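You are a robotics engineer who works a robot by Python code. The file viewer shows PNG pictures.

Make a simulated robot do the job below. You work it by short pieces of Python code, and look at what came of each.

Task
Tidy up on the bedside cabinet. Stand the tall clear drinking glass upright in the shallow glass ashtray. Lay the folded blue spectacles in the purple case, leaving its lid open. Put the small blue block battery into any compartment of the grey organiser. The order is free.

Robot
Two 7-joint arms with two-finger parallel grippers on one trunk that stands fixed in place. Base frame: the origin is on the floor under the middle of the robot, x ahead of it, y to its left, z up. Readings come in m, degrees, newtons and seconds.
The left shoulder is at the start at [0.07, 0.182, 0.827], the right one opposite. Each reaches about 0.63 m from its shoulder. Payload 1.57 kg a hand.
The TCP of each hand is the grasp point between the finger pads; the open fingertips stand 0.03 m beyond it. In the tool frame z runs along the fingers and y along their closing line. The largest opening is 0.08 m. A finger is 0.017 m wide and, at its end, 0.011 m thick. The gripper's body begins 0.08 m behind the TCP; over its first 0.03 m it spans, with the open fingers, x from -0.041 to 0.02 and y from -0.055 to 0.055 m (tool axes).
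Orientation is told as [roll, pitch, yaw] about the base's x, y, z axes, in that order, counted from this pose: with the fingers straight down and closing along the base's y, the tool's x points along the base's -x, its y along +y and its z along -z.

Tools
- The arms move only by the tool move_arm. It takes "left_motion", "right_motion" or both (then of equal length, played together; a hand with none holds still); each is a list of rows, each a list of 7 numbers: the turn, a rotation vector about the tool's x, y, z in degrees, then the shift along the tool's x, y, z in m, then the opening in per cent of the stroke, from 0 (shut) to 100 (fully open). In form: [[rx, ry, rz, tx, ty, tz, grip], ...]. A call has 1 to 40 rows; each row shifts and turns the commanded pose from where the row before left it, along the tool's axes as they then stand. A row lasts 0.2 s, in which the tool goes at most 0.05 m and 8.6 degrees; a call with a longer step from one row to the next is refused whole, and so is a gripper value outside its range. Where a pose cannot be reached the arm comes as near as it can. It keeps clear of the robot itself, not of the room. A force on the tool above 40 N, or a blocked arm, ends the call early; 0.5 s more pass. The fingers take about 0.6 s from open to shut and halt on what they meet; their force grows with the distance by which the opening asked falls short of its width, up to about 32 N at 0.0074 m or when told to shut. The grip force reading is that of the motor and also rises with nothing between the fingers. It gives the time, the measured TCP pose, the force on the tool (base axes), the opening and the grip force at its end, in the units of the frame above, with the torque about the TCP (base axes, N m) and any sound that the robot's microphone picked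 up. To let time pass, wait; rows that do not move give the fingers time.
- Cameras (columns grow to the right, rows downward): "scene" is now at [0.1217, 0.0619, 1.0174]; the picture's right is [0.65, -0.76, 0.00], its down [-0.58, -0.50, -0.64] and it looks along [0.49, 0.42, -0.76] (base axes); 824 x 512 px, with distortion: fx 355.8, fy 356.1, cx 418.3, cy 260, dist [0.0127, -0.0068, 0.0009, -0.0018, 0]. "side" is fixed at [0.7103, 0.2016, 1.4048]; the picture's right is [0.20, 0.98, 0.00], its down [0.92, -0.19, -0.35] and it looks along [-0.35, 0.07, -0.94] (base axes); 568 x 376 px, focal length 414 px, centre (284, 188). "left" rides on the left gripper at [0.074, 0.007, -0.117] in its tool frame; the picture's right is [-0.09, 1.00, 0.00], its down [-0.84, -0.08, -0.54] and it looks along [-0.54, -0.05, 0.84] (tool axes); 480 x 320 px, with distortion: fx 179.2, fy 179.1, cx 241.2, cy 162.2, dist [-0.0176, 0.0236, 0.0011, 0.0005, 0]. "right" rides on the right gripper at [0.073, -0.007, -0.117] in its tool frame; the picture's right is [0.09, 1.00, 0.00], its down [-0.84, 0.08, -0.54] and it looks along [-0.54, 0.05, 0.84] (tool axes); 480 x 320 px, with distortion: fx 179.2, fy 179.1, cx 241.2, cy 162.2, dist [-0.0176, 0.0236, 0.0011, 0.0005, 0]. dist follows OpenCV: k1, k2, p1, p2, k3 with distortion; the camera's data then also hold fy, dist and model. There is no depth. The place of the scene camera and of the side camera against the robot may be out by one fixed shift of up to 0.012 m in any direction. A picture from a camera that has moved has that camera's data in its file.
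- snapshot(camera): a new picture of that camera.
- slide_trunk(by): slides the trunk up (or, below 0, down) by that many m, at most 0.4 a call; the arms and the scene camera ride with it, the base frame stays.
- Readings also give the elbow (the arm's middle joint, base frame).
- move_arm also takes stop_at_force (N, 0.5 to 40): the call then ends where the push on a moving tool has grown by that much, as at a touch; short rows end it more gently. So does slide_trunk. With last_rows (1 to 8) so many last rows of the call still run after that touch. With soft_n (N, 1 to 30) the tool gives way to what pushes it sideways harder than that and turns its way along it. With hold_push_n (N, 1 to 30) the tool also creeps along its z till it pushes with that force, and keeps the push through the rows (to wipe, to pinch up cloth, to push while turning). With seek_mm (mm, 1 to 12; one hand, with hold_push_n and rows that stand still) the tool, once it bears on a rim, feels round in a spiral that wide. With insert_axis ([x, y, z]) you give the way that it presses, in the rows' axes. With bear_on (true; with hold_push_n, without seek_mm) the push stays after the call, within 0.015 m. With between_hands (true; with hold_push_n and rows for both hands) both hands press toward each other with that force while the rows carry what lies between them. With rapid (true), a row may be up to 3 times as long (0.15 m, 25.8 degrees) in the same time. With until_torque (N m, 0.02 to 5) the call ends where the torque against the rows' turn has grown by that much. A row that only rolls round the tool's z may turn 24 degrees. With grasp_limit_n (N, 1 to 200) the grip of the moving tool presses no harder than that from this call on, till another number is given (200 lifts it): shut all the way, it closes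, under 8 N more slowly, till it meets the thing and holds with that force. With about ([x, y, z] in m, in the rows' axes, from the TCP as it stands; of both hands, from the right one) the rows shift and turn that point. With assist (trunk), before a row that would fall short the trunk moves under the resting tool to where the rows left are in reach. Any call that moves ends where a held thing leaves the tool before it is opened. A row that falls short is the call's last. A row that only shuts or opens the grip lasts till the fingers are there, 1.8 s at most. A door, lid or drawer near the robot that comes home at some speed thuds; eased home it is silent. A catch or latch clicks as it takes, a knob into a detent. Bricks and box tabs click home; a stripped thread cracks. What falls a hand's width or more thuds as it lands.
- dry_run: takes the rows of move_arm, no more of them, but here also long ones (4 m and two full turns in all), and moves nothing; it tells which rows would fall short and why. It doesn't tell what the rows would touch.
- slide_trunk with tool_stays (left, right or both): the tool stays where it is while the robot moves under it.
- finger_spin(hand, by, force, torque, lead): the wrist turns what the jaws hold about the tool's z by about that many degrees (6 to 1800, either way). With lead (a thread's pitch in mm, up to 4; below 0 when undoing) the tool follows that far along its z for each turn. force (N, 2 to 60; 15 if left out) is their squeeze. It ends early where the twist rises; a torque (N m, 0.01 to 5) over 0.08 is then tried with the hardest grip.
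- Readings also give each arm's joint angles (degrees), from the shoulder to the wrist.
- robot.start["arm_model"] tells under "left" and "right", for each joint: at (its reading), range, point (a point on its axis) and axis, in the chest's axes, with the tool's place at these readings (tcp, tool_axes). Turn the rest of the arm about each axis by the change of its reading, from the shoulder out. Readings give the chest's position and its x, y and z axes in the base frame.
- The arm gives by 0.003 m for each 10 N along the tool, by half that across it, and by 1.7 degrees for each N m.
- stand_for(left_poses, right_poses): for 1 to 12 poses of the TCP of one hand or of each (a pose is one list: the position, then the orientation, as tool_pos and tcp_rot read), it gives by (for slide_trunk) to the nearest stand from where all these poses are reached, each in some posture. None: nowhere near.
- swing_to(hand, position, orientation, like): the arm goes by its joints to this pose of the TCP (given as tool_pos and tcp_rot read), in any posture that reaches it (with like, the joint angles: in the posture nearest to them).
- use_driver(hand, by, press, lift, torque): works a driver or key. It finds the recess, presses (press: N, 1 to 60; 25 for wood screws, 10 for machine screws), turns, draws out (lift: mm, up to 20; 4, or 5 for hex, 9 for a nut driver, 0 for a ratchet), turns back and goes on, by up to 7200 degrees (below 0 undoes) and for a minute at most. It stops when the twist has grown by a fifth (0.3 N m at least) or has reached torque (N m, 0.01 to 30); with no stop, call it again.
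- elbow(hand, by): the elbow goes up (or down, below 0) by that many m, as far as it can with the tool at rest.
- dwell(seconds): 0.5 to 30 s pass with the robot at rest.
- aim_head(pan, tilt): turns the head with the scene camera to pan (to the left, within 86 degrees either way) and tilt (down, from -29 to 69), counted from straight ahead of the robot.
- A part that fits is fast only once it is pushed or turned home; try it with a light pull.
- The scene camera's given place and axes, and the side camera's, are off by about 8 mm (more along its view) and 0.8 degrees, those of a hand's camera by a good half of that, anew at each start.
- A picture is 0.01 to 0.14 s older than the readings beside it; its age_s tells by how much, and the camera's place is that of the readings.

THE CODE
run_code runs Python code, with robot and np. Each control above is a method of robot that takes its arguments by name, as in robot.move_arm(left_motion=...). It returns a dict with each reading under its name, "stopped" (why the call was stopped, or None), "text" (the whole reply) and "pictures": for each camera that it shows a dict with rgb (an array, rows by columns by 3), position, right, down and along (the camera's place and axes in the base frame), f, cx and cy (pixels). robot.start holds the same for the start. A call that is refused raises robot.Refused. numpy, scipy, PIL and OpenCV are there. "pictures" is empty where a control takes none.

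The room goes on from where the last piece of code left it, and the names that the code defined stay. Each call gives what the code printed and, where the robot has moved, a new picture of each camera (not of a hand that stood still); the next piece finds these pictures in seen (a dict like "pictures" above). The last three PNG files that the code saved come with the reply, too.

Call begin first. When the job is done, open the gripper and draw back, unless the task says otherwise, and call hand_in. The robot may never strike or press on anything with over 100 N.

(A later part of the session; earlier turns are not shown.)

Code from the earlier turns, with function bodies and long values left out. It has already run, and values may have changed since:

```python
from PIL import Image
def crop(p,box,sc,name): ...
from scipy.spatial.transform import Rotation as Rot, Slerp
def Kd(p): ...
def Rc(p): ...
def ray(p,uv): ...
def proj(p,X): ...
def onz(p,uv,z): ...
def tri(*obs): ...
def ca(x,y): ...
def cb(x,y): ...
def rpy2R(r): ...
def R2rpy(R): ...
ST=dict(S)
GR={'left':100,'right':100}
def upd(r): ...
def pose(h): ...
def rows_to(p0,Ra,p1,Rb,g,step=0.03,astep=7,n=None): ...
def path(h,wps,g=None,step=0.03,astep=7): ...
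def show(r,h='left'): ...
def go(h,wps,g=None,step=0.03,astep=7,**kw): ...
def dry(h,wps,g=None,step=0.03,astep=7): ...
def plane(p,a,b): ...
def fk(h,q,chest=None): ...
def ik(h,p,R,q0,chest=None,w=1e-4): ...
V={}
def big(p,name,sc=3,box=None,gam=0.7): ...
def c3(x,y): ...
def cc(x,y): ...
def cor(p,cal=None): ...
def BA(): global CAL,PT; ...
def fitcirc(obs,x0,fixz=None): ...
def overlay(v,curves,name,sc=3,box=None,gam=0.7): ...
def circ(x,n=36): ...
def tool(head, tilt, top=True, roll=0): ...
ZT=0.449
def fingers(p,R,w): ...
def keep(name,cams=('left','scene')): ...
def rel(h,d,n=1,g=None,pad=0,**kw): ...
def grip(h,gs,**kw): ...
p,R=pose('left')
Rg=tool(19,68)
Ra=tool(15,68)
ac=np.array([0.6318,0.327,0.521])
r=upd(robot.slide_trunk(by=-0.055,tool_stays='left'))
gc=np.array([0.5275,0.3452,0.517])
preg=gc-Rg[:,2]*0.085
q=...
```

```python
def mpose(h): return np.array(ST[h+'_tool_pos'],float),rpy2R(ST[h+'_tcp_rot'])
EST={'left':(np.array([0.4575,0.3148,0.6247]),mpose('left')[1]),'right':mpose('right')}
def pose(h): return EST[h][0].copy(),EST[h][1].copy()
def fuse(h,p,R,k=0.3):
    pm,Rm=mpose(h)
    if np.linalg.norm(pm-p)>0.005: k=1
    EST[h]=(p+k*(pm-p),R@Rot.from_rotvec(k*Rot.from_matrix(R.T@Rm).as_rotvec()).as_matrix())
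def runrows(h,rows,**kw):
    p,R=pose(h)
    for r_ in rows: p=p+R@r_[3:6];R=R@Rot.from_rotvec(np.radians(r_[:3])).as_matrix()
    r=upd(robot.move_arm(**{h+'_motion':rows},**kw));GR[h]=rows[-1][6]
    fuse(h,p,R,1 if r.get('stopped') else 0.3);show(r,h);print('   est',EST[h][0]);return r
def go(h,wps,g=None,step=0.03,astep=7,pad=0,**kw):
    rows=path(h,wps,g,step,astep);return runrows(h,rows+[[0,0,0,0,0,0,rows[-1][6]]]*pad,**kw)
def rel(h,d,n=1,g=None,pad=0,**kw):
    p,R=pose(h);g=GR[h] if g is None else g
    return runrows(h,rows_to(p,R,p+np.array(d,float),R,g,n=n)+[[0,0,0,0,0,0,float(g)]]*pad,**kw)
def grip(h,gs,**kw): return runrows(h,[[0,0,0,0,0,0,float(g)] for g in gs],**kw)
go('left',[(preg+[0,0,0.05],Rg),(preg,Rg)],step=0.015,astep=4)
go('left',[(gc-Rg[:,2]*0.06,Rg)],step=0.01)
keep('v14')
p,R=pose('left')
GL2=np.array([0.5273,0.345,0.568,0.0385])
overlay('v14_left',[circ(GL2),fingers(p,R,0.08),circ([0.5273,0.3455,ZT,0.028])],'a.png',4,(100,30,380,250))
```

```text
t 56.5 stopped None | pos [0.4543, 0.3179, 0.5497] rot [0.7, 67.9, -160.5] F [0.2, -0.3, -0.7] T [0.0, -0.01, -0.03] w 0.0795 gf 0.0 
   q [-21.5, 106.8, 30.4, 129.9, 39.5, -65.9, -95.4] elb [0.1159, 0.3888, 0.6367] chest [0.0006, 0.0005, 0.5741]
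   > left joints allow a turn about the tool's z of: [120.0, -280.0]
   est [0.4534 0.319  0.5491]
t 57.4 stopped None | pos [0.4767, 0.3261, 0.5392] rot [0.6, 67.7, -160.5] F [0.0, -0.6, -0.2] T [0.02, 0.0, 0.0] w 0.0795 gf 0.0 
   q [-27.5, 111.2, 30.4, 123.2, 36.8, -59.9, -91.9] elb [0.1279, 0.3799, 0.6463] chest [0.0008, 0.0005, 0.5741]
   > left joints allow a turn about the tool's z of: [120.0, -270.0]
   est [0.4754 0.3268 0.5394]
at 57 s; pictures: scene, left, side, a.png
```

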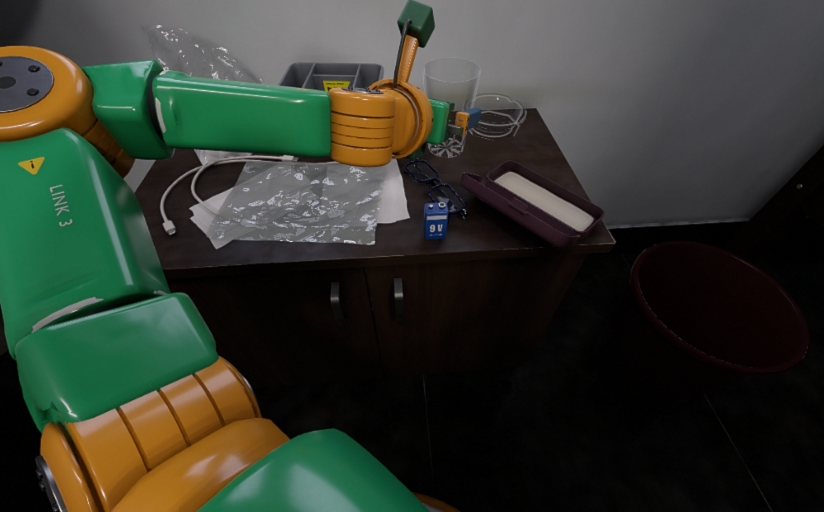

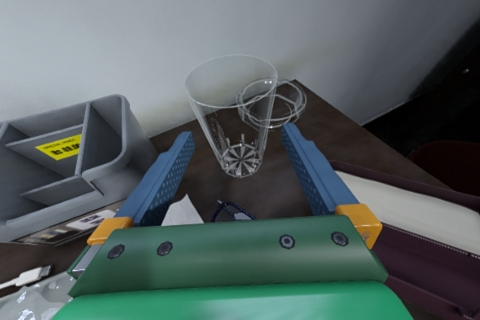

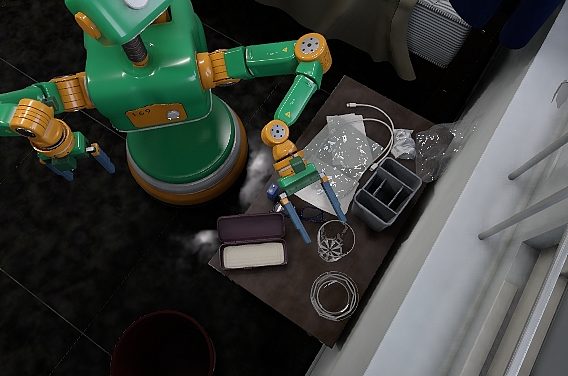

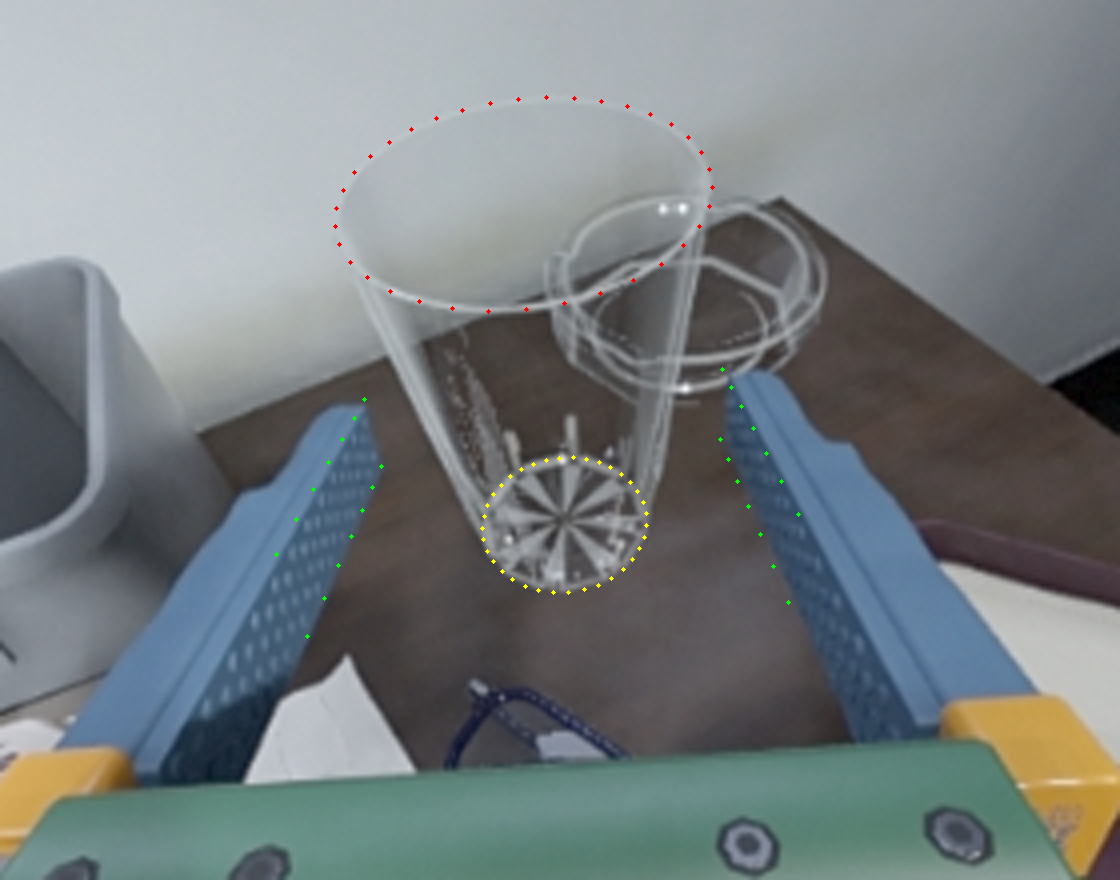

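```python
go('left',[(gc-Rg[:,2]*0.002-Rg[:,1]*0.0005,Rg)],step=0.006,stop_at_force=2.5)
keep('v15')
p,R=pose('left')
overlay('v15_left',[circ(GL2),fingers(p,R,0.08),circ([0.5273,0.3455,ZT,0.028])],'a.png',4,(100,10,380,250))
```

```text
t 60.2 stopped None | pos [0.5278, 0.3457, 0.5168] rot [0.2, 68.2, -160.8] F [0.7, 0.9, 0.0] T [-0.03, -0.01, -0.01] w 0.0795 gf 0.0 
   q [-41.7, 119.4, 33.8, 105.7, 33.0, -47.5, -87.1] elb [0.1612, 0.3671, 0.6458] chest [0.0015, 0.0008, 0.5708]
   > left joints allow a turn about the tool's z of: [120.0, -270.0]
   est [0.5262 0.3453 0.5175]
at 60 s; pictures: scene, left, side, a.png
```

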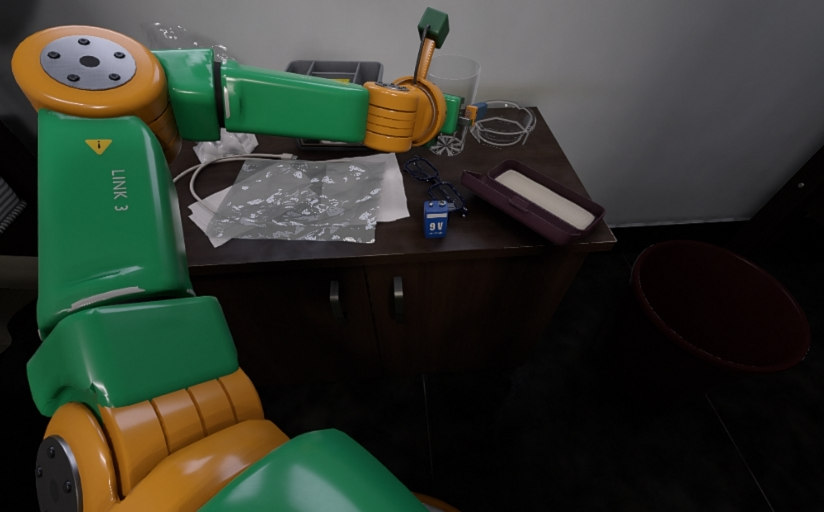

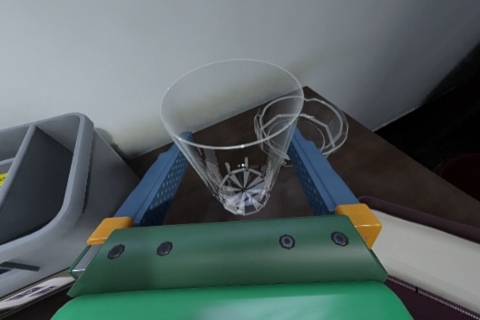

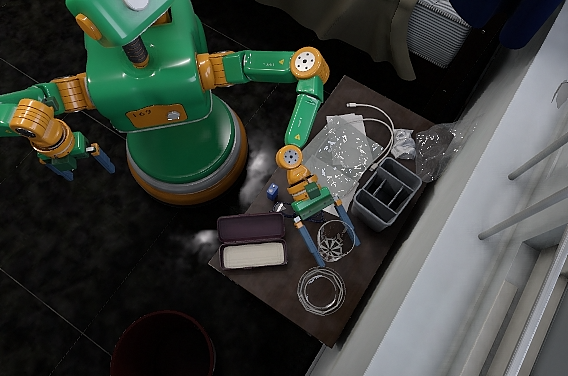

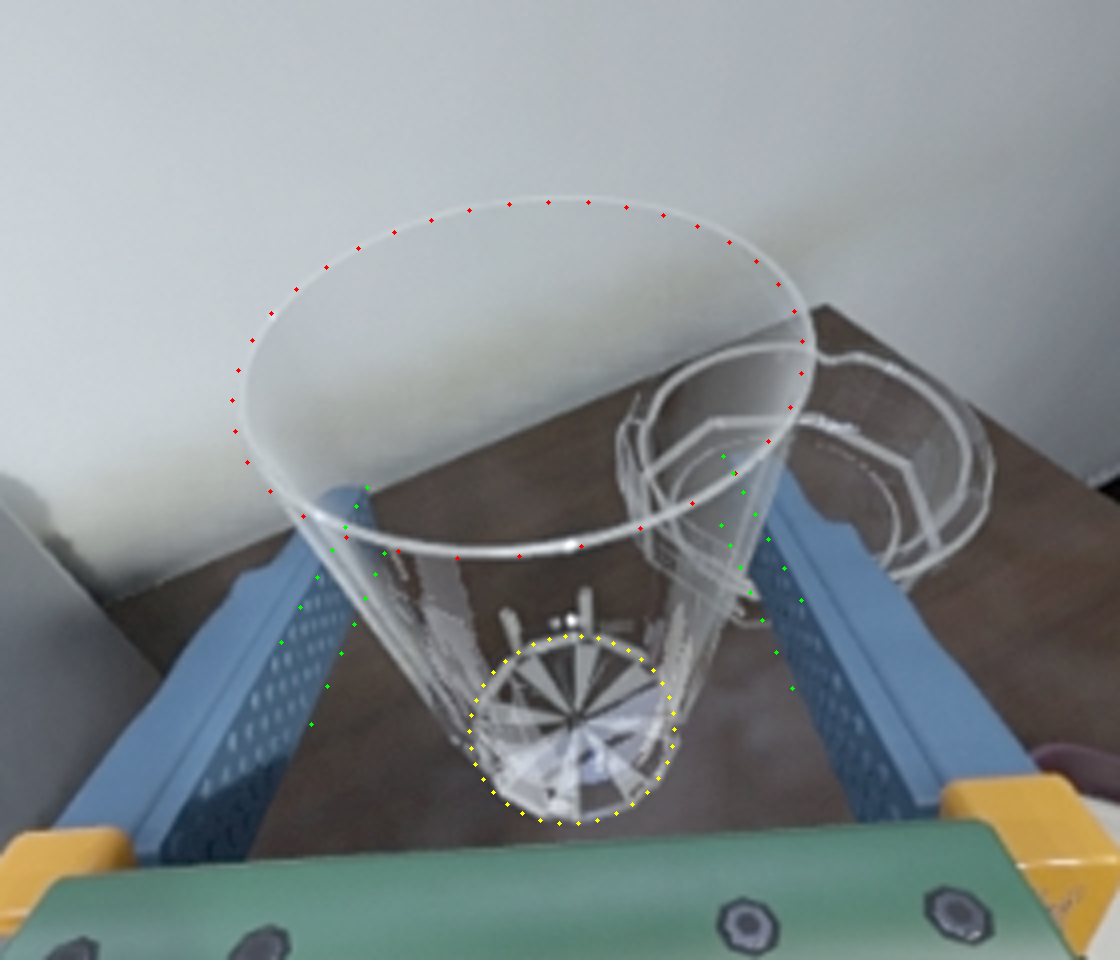

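```python
r=upd(robot.dwell(seconds=1.0));show(r)
keep('v16',('left','scene','side'))
big(V['v16_side'],'a.png',5,(190,150,430,360))
big(V['v16_scene'],'b.png',4,(360,30,640,260))
d=np.abs(V['v16_side']['rgb'].astype(int)-V['s0_side']['rgb'].astype(int)).sum(2)
Image.fromarray(np.clip(d*2,0,255).astype(np.uint8)).crop((190,60,480,360)).resize((870,900)).save('c.png')
```

```text
t 61.2 stopped None | pos [0.5278, 0.3454, 0.5171] rot [0.2, 68.2, -160.8] F [-0.7, 0.0, -0.4] T [0.0, -0.03, 0.0] w 0.0795 gf 0.0 
   q [-41.6, 119.5, 33.8, 105.7, 33.1, -47.5, -87.1] elb [0.1612, 0.3671, 0.6458] chest [0.0015, 0.0008, 0.5708]
at 61 s; pictures: scene, side, a.png, b.png, c.png
```

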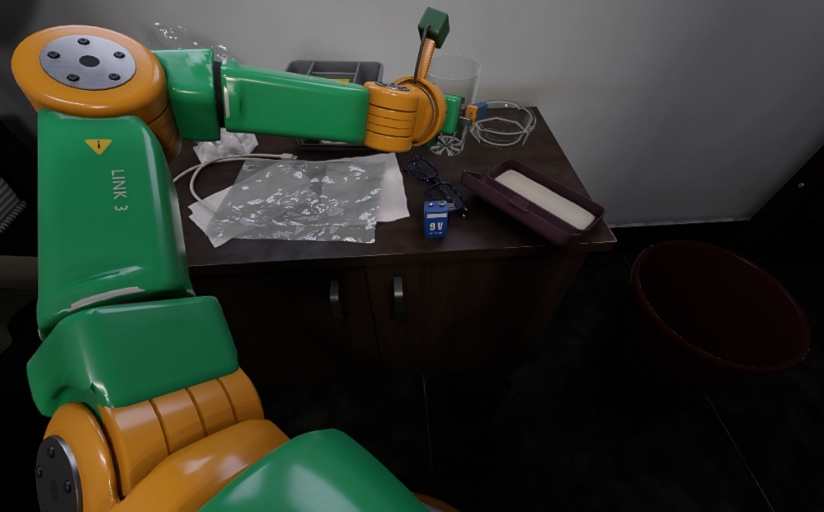

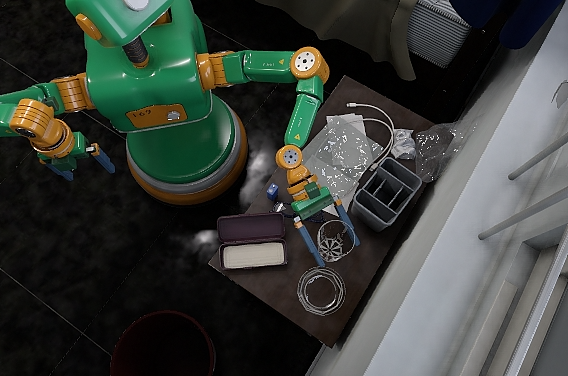

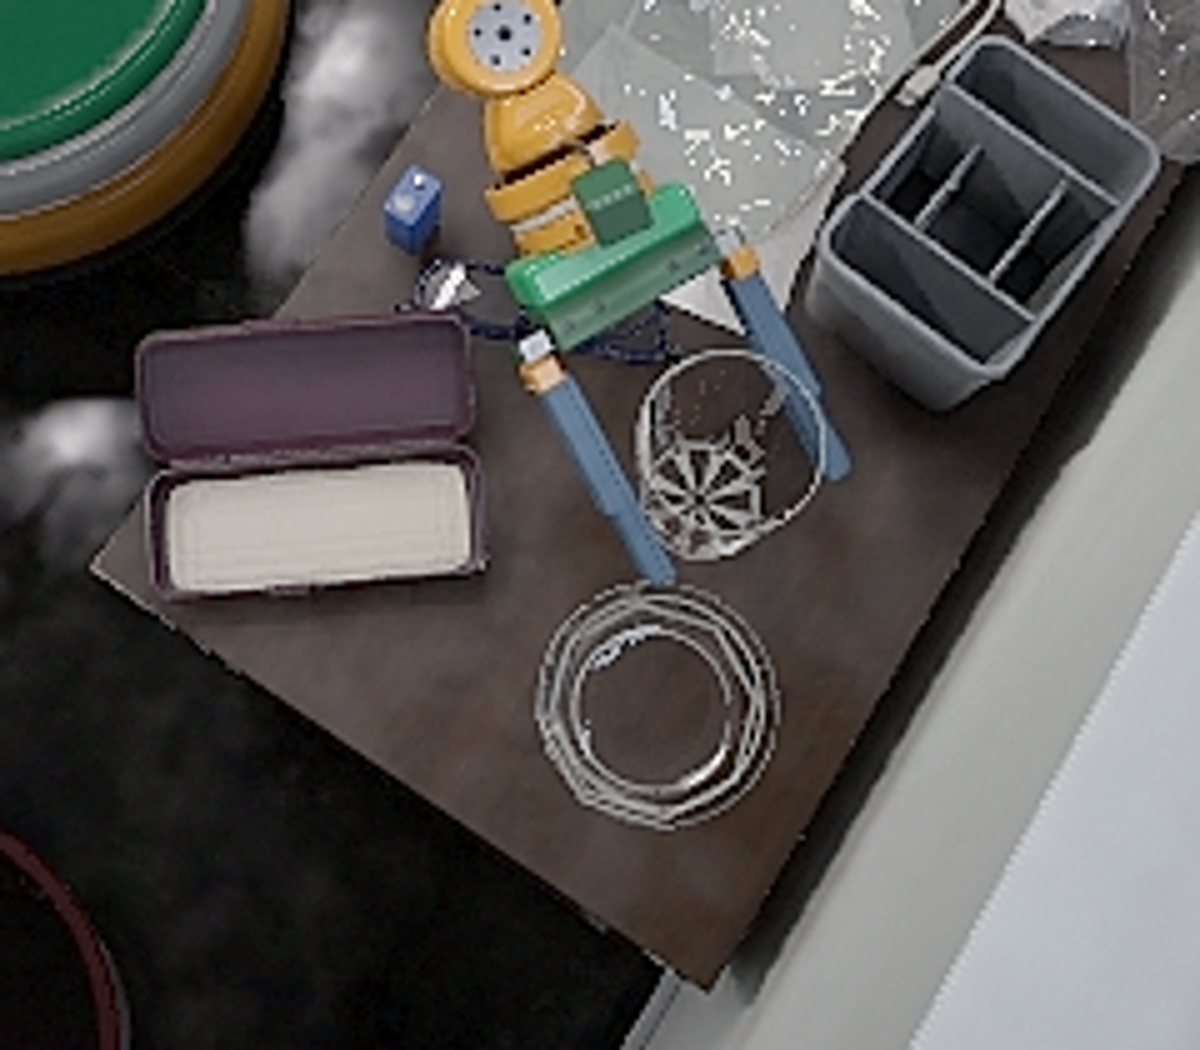

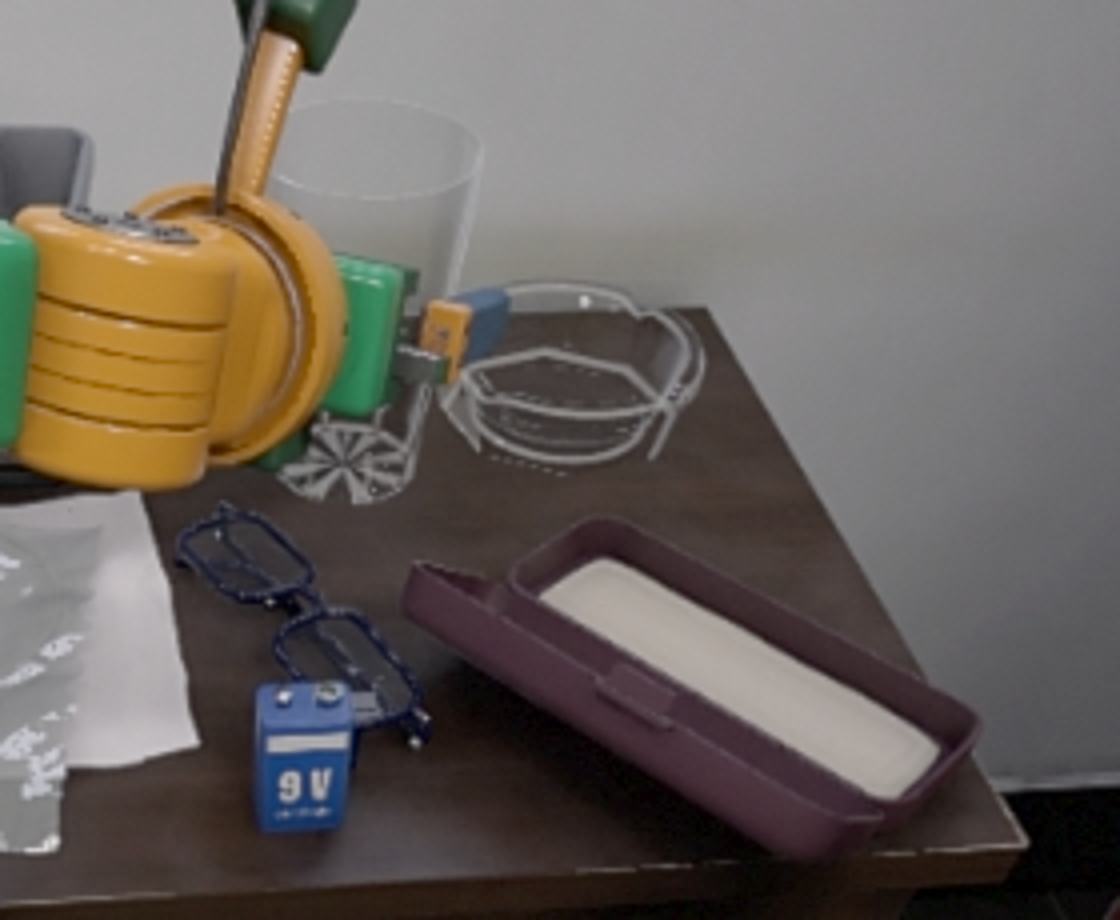

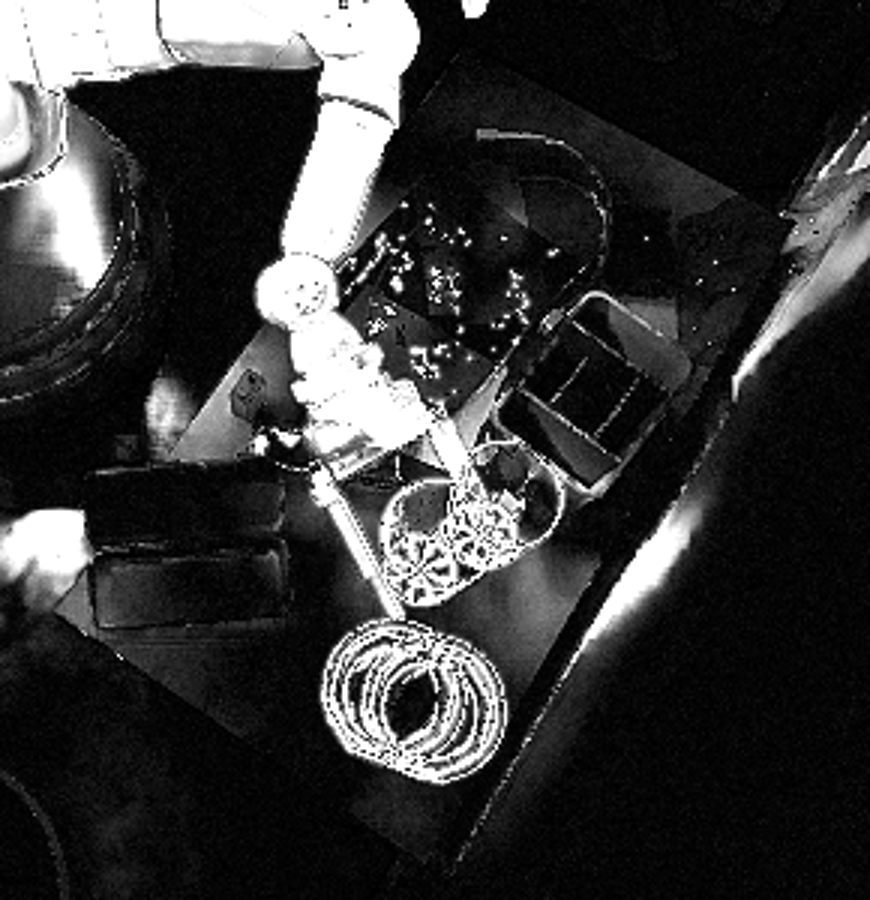

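```python
cs5=lambda x,y:(190+x/5-.5,150+y/5-.5)
AS2=fitcirc({'v16_side':(cs5,[(535,705),(657,583),(779,705),(660,829)]),'v16_scene':(lambda x,y:(360+x/4-.5,30+y/4-.5),[(706,365),(570,281)]),
 'v15_left':(lambda x,y:(100+x/4-.5,10+y/4-.5),[(995,470),(617,450),(900,366)])},[0.625,0.296,0.476,0.054],0.4762)
AI2=fitcirc({'v16_side':(cs5,[(572,705),(650,628),(731,705),(655,790)])},[0.625,0.296,0.452,0.035],0.452)
ac=np.array([AS2[0],AS2[1],0.521]);Ra=tool(12,68)
dry('left',[(gc+[0,0,0.05],Rg),(ac+[0,0,0.046],Ra),(ac-[0,0,0.006],Ra),(ac-Ra[:,2]*0.08,Ra)])
grip('left',[95,90,85,78,70,0,0],grasp_limit_n=22)
```

```text
[0.6165 0.3002 0.5024 0.0532] rms 0.5395638232944597
[0.6155 0.3    1.2781 0.0357] rms 0.04572418921118578
every row is in reach
t 63.1 stopped None | pos [0.5265, 0.3462, 0.5172] rot [0.0, 68.0, -161.0] F [-0.2, 0.0, -0.6] T [0.0, 0.06, -0.06] w 0.069 gf 21.3 
   q [-41.6, 119.7, 33.7, 105.7, 33.2, -47.6, -87.1] elb [0.167, 0.3654, 0.6482] chest [0.0017, 0.0009, 0.5707]
   > left joints allow a turn about the tool's z of: [120.0, -270.0]
   est [0.5263 0.3455 0.5174]
at 63 s; pictures: scene, left, side
```

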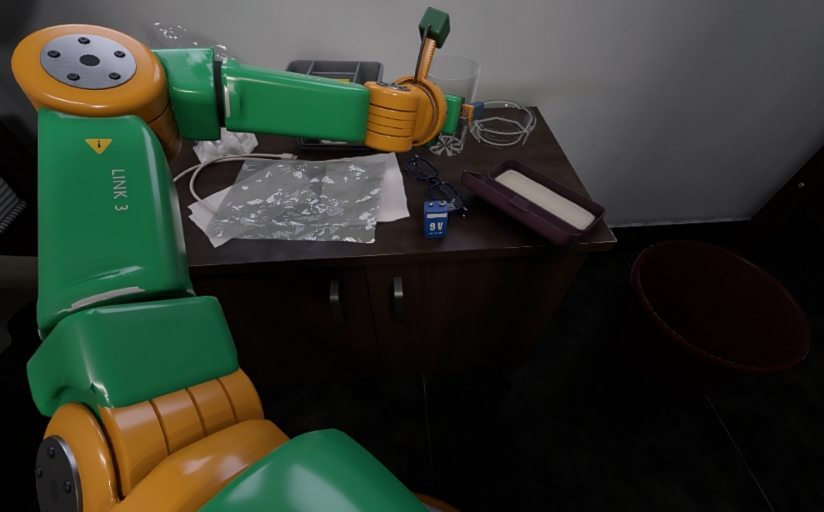

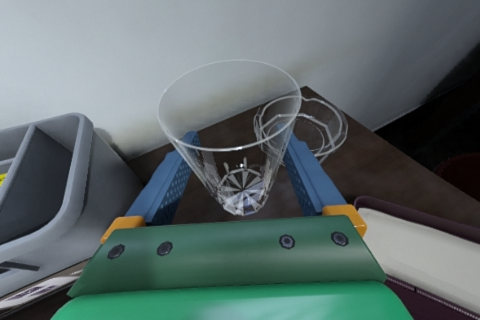

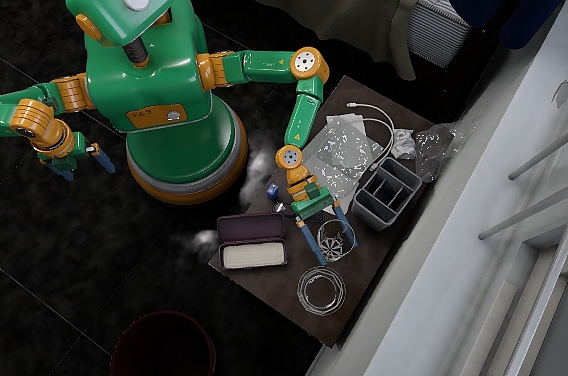

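```python
pg,Rg_=pose('left')
rimT=Rg_.T@(circ(GL2)-pg).T; baseT=Rg_.T@(circ([0.5273,0.3455,ZT,0.028])-pg).T
rel('left',[0,0,0.05],n=8,pad=3)
keep('v17',('left','scene','side'))
p,R=pose('left')
AS2=np.array([0.6162,0.3001,0.4762,0.0536]);AI2=np.array([0.6162,0.3001,0.452,0.035])
cur=[(R@rimT).T+p,(R@baseT).T+p,circ(AS2),circ(AI2)]
overlay('v17_left',cur,'a.png',4,(120,30,380,250))
overlay('v17_scene',cur,'b.png',6,(400,10,570,170))
```

```text
t 65.4 stopped None | pos [0.5266, 0.3463, 0.5676] rot [0.0, 68.1, -161.0] F [-0.6, 0.2, -2.8] T [-0.01, 0.0, -0.01] w 0.069 gf 21.3 
   q [-32.3, 122.9, 32.6, 102.2, 47.2, -46.6, -97.7] elb [0.1553, 0.3561, 0.67] chest [0.0017, 0.001, 0.5707]
   > left joints allow a turn about the tool's z of: [100.0, -280.0]
   est [0.5264 0.3458 0.5674]
at 65 s; pictures: scene, left, side, a.png, b.png
```

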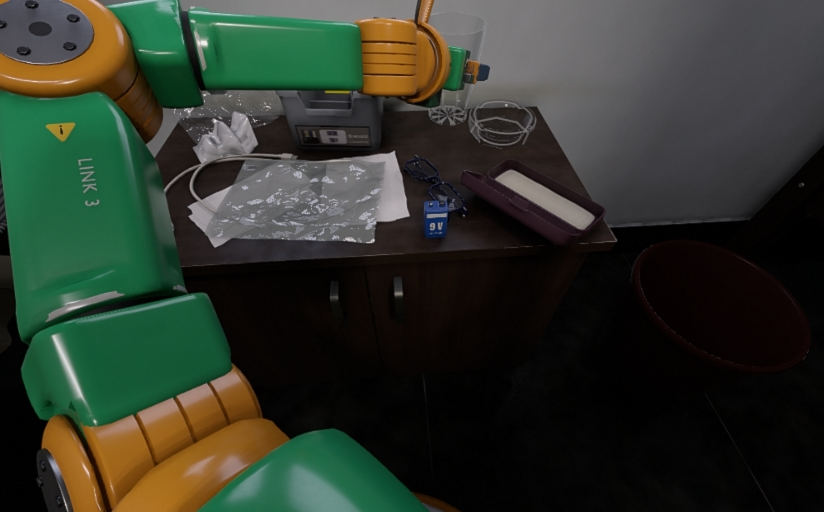

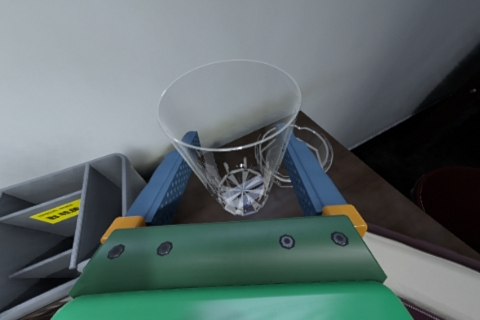

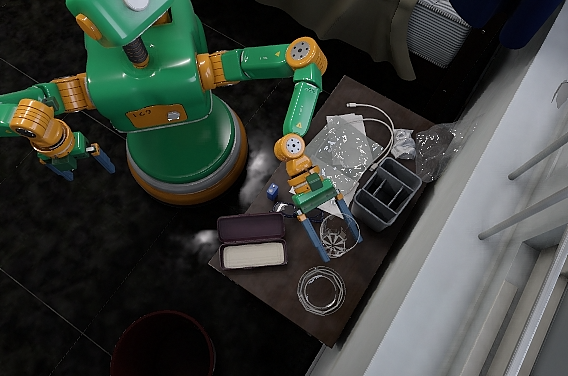

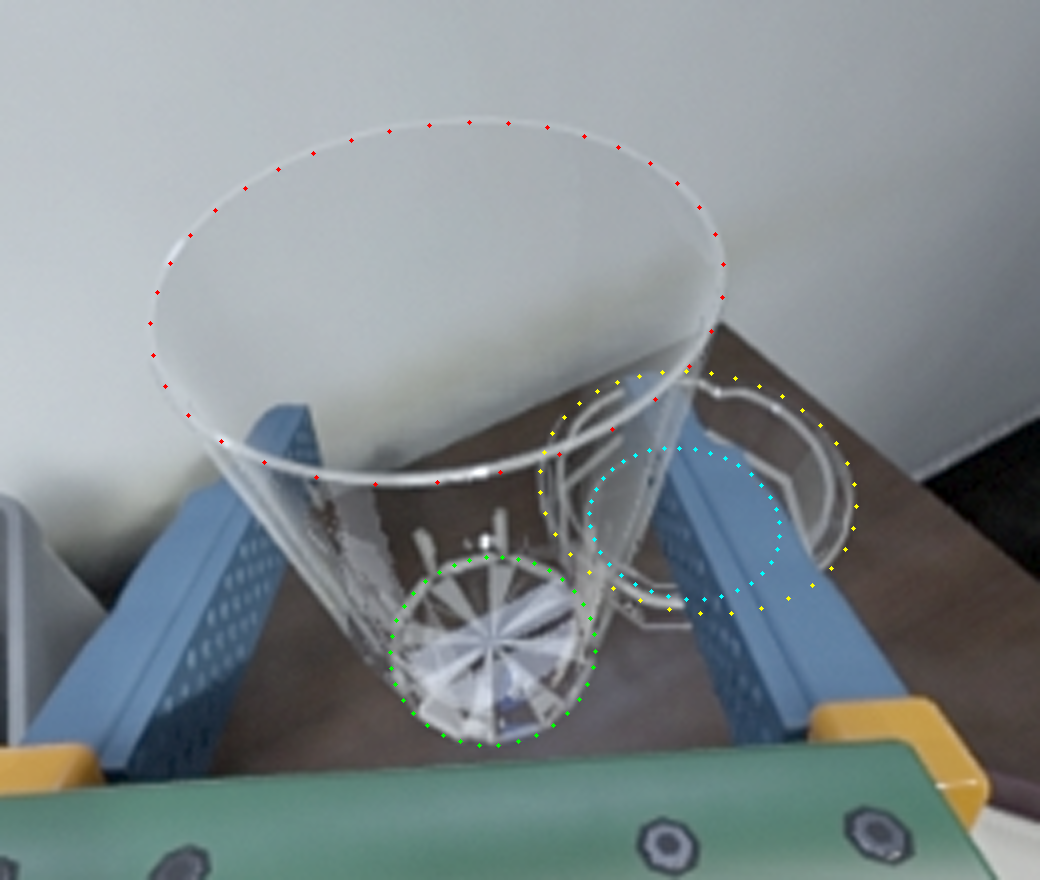

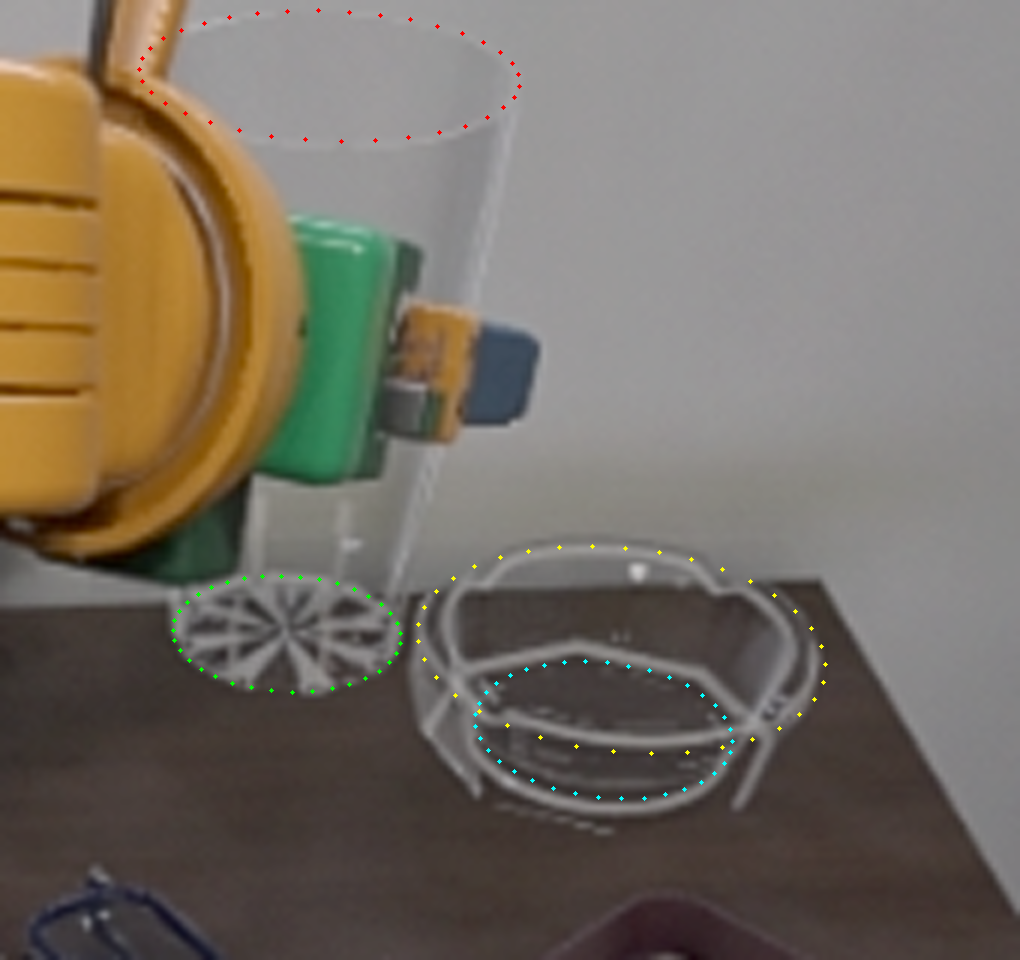

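```python
p,R=pose('left')
Ra=Rot.from_euler('z',-6,degrees=True).as_matrix()@R
b=Ra@baseT.mean(1)
tgt=np.array([0.6157-b[0],0.3003-b[1],p[2]-0.004])
go('left',[(tgt,Ra)],step=0.01,pad=2)
keep('v18',('left','scene','side'))
p,R=pose('left')
cur=[(R@rimT).T+p,(R@baseT).T+p,circ(AS2),circ(AI2)]
overlay('v18_left',cur,'a.png',4,(120,30,380,250))
overlay('v18_scene',cur,'b.png',6,(420,10,590,170))
overlay('v18_side',cur,'c.png',8,(270,230,380,340))
```

```text
t 67.9 stopped None | pos [0.6142, 0.2999, 0.5629] rot [-0.1, 68.2, -167.3] F [0.0, 0.2, -2.3] T [-0.01, 0.0, -0.03] w 0.069 gf 21.0 
   q [-51.5, 144.8, 37.4, 71.0, 60.8, -29.5, -103.2] elb [0.228, 0.2983, 0.6733] chest [0.002, 0.0008, 0.5707]
   > left joints allow a turn about the tool's z of: [70.0, -290.0]
   est [0.6146 0.3003 0.5633]
at 68 s; pictures: scene, left, side, a.png, b.png, c.png
```

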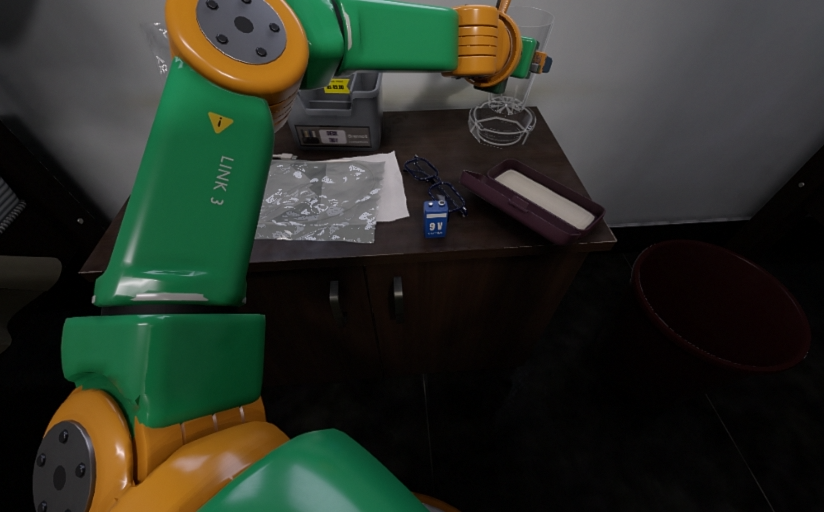

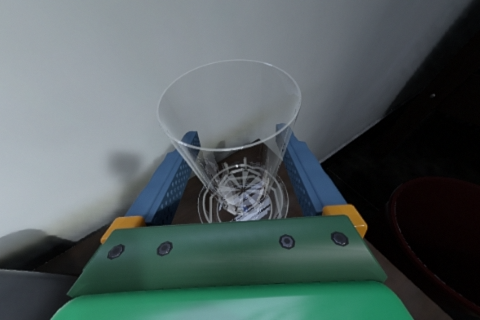

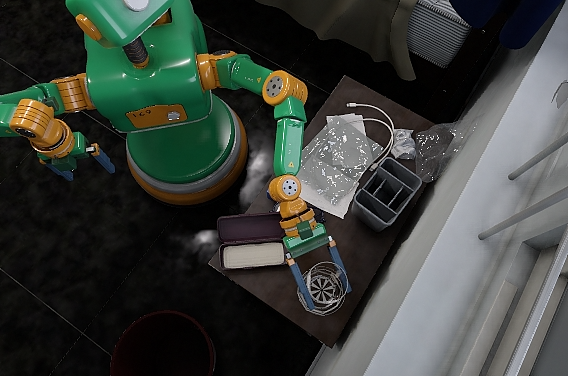

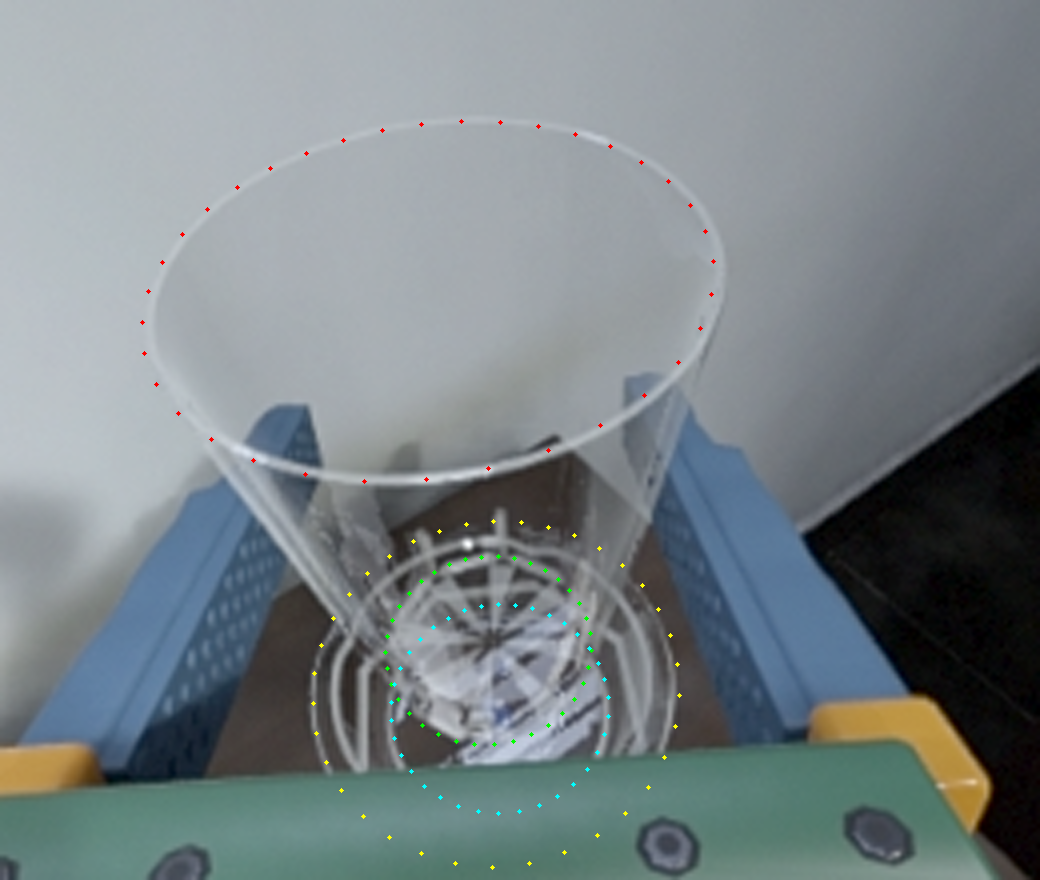

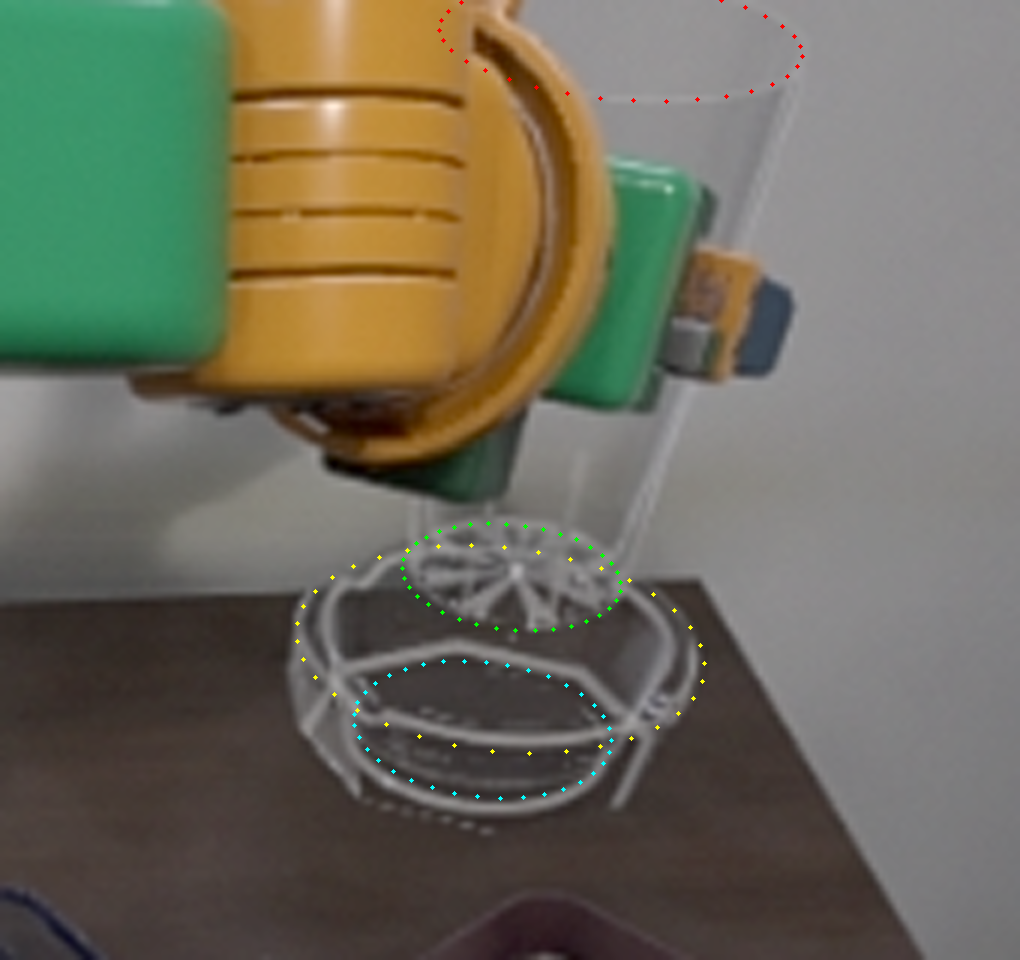

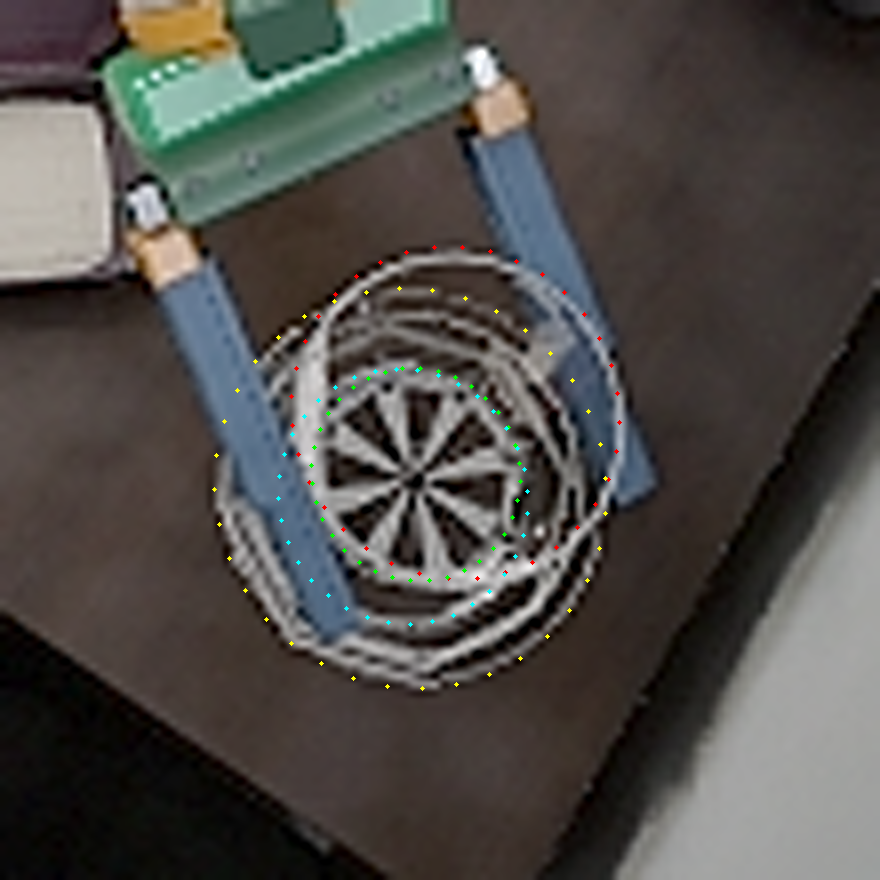

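```python
r=rel('left',[0,0.0003,-0.028],n=7,stop_at_force=3)
if not r['stopped']: r=rel('left',[0,0,-0.02],n=20,stop_at_force=3)
r=upd(robot.dwell(seconds=0.8));show(r)
keep('v19',('left','scene','side'))
p,R=pose('left');print('foot z',((R@baseT).T+p).mean(0))
cur=[(R@rimT).T+p,(R@baseT).T+p,circ(AS2),circ(AI2)]
overlay('v19_left',cur,'a.png',4,(120,30,380,250))
overlay('v19_scene',cur,'b.png',6,(420,10,590,170))
```

```text
t 69.7 stopped None | pos [0.6149, 0.3012, 0.5361] rot [-0.1, 68.2, -167.3] F [-0.3, -0.3, -1.7] T [0.0, 0.01, 0.02] w 0.069 gf 21.3 
   q [-55.4, 143.4, 38.2, 73.2, 50.4, -29.9, -94.1] elb [0.2318, 0.2997, 0.6624] chest [0.0012, -0.0009, 0.5702]
   > left joints allow a turn about the tool's z of: [80.0, -280.0]
   est [0.6147 0.3008 0.5355]
t 73.1 stopped stopped in row 15 (left hand): the force on the tool changed by as much as was asked; the commanded pose now lies on the row's line, as far along as the tool got | pos [0.6149, 0.2995, 0.5257] rot [-0.2, 68.1, -167.3] F [0.5, -0.3, -0.9] T [-0.06, 0.05, -0.02] w 0.069 gf 21.1 
   q [-57.1, 142.8, 38.7, 73.9, 46.7, -30.1, -90.9] elb [0.2307, 0.3033, 0.6545] chest [0.001, -0.0009, 0.5702]
   > left joints allow a turn about the tool's z of: [90.0, -270.0]
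   > stopped in row 15 (left hand): the force on the tool changed by as much as was asked; the commanded pose now lies on the row's line, as far along as the tool got
   est [0.6149 0.2995 0.5257]
t 73.9 stopped None | pos [0.615, 0.2995, 0.5257] rot [-0.1, 68.1, -167.3] F [-0.8, 0.2, -1.6] T [0.0, 0.03, 0.0] w 0.069 gf 21.4 
   q [-57.2, 142.7, 38.7, 73.9, 46.6, -30.1, -90.9] elb [0.2307, 0.3033, 0.6545] chest [0.0011, -0.0009, 0.5702]
foot z [0.6159 0.2995 0.4573]
at 74 s; pictures: scene, left, side, a.png, b.png
```

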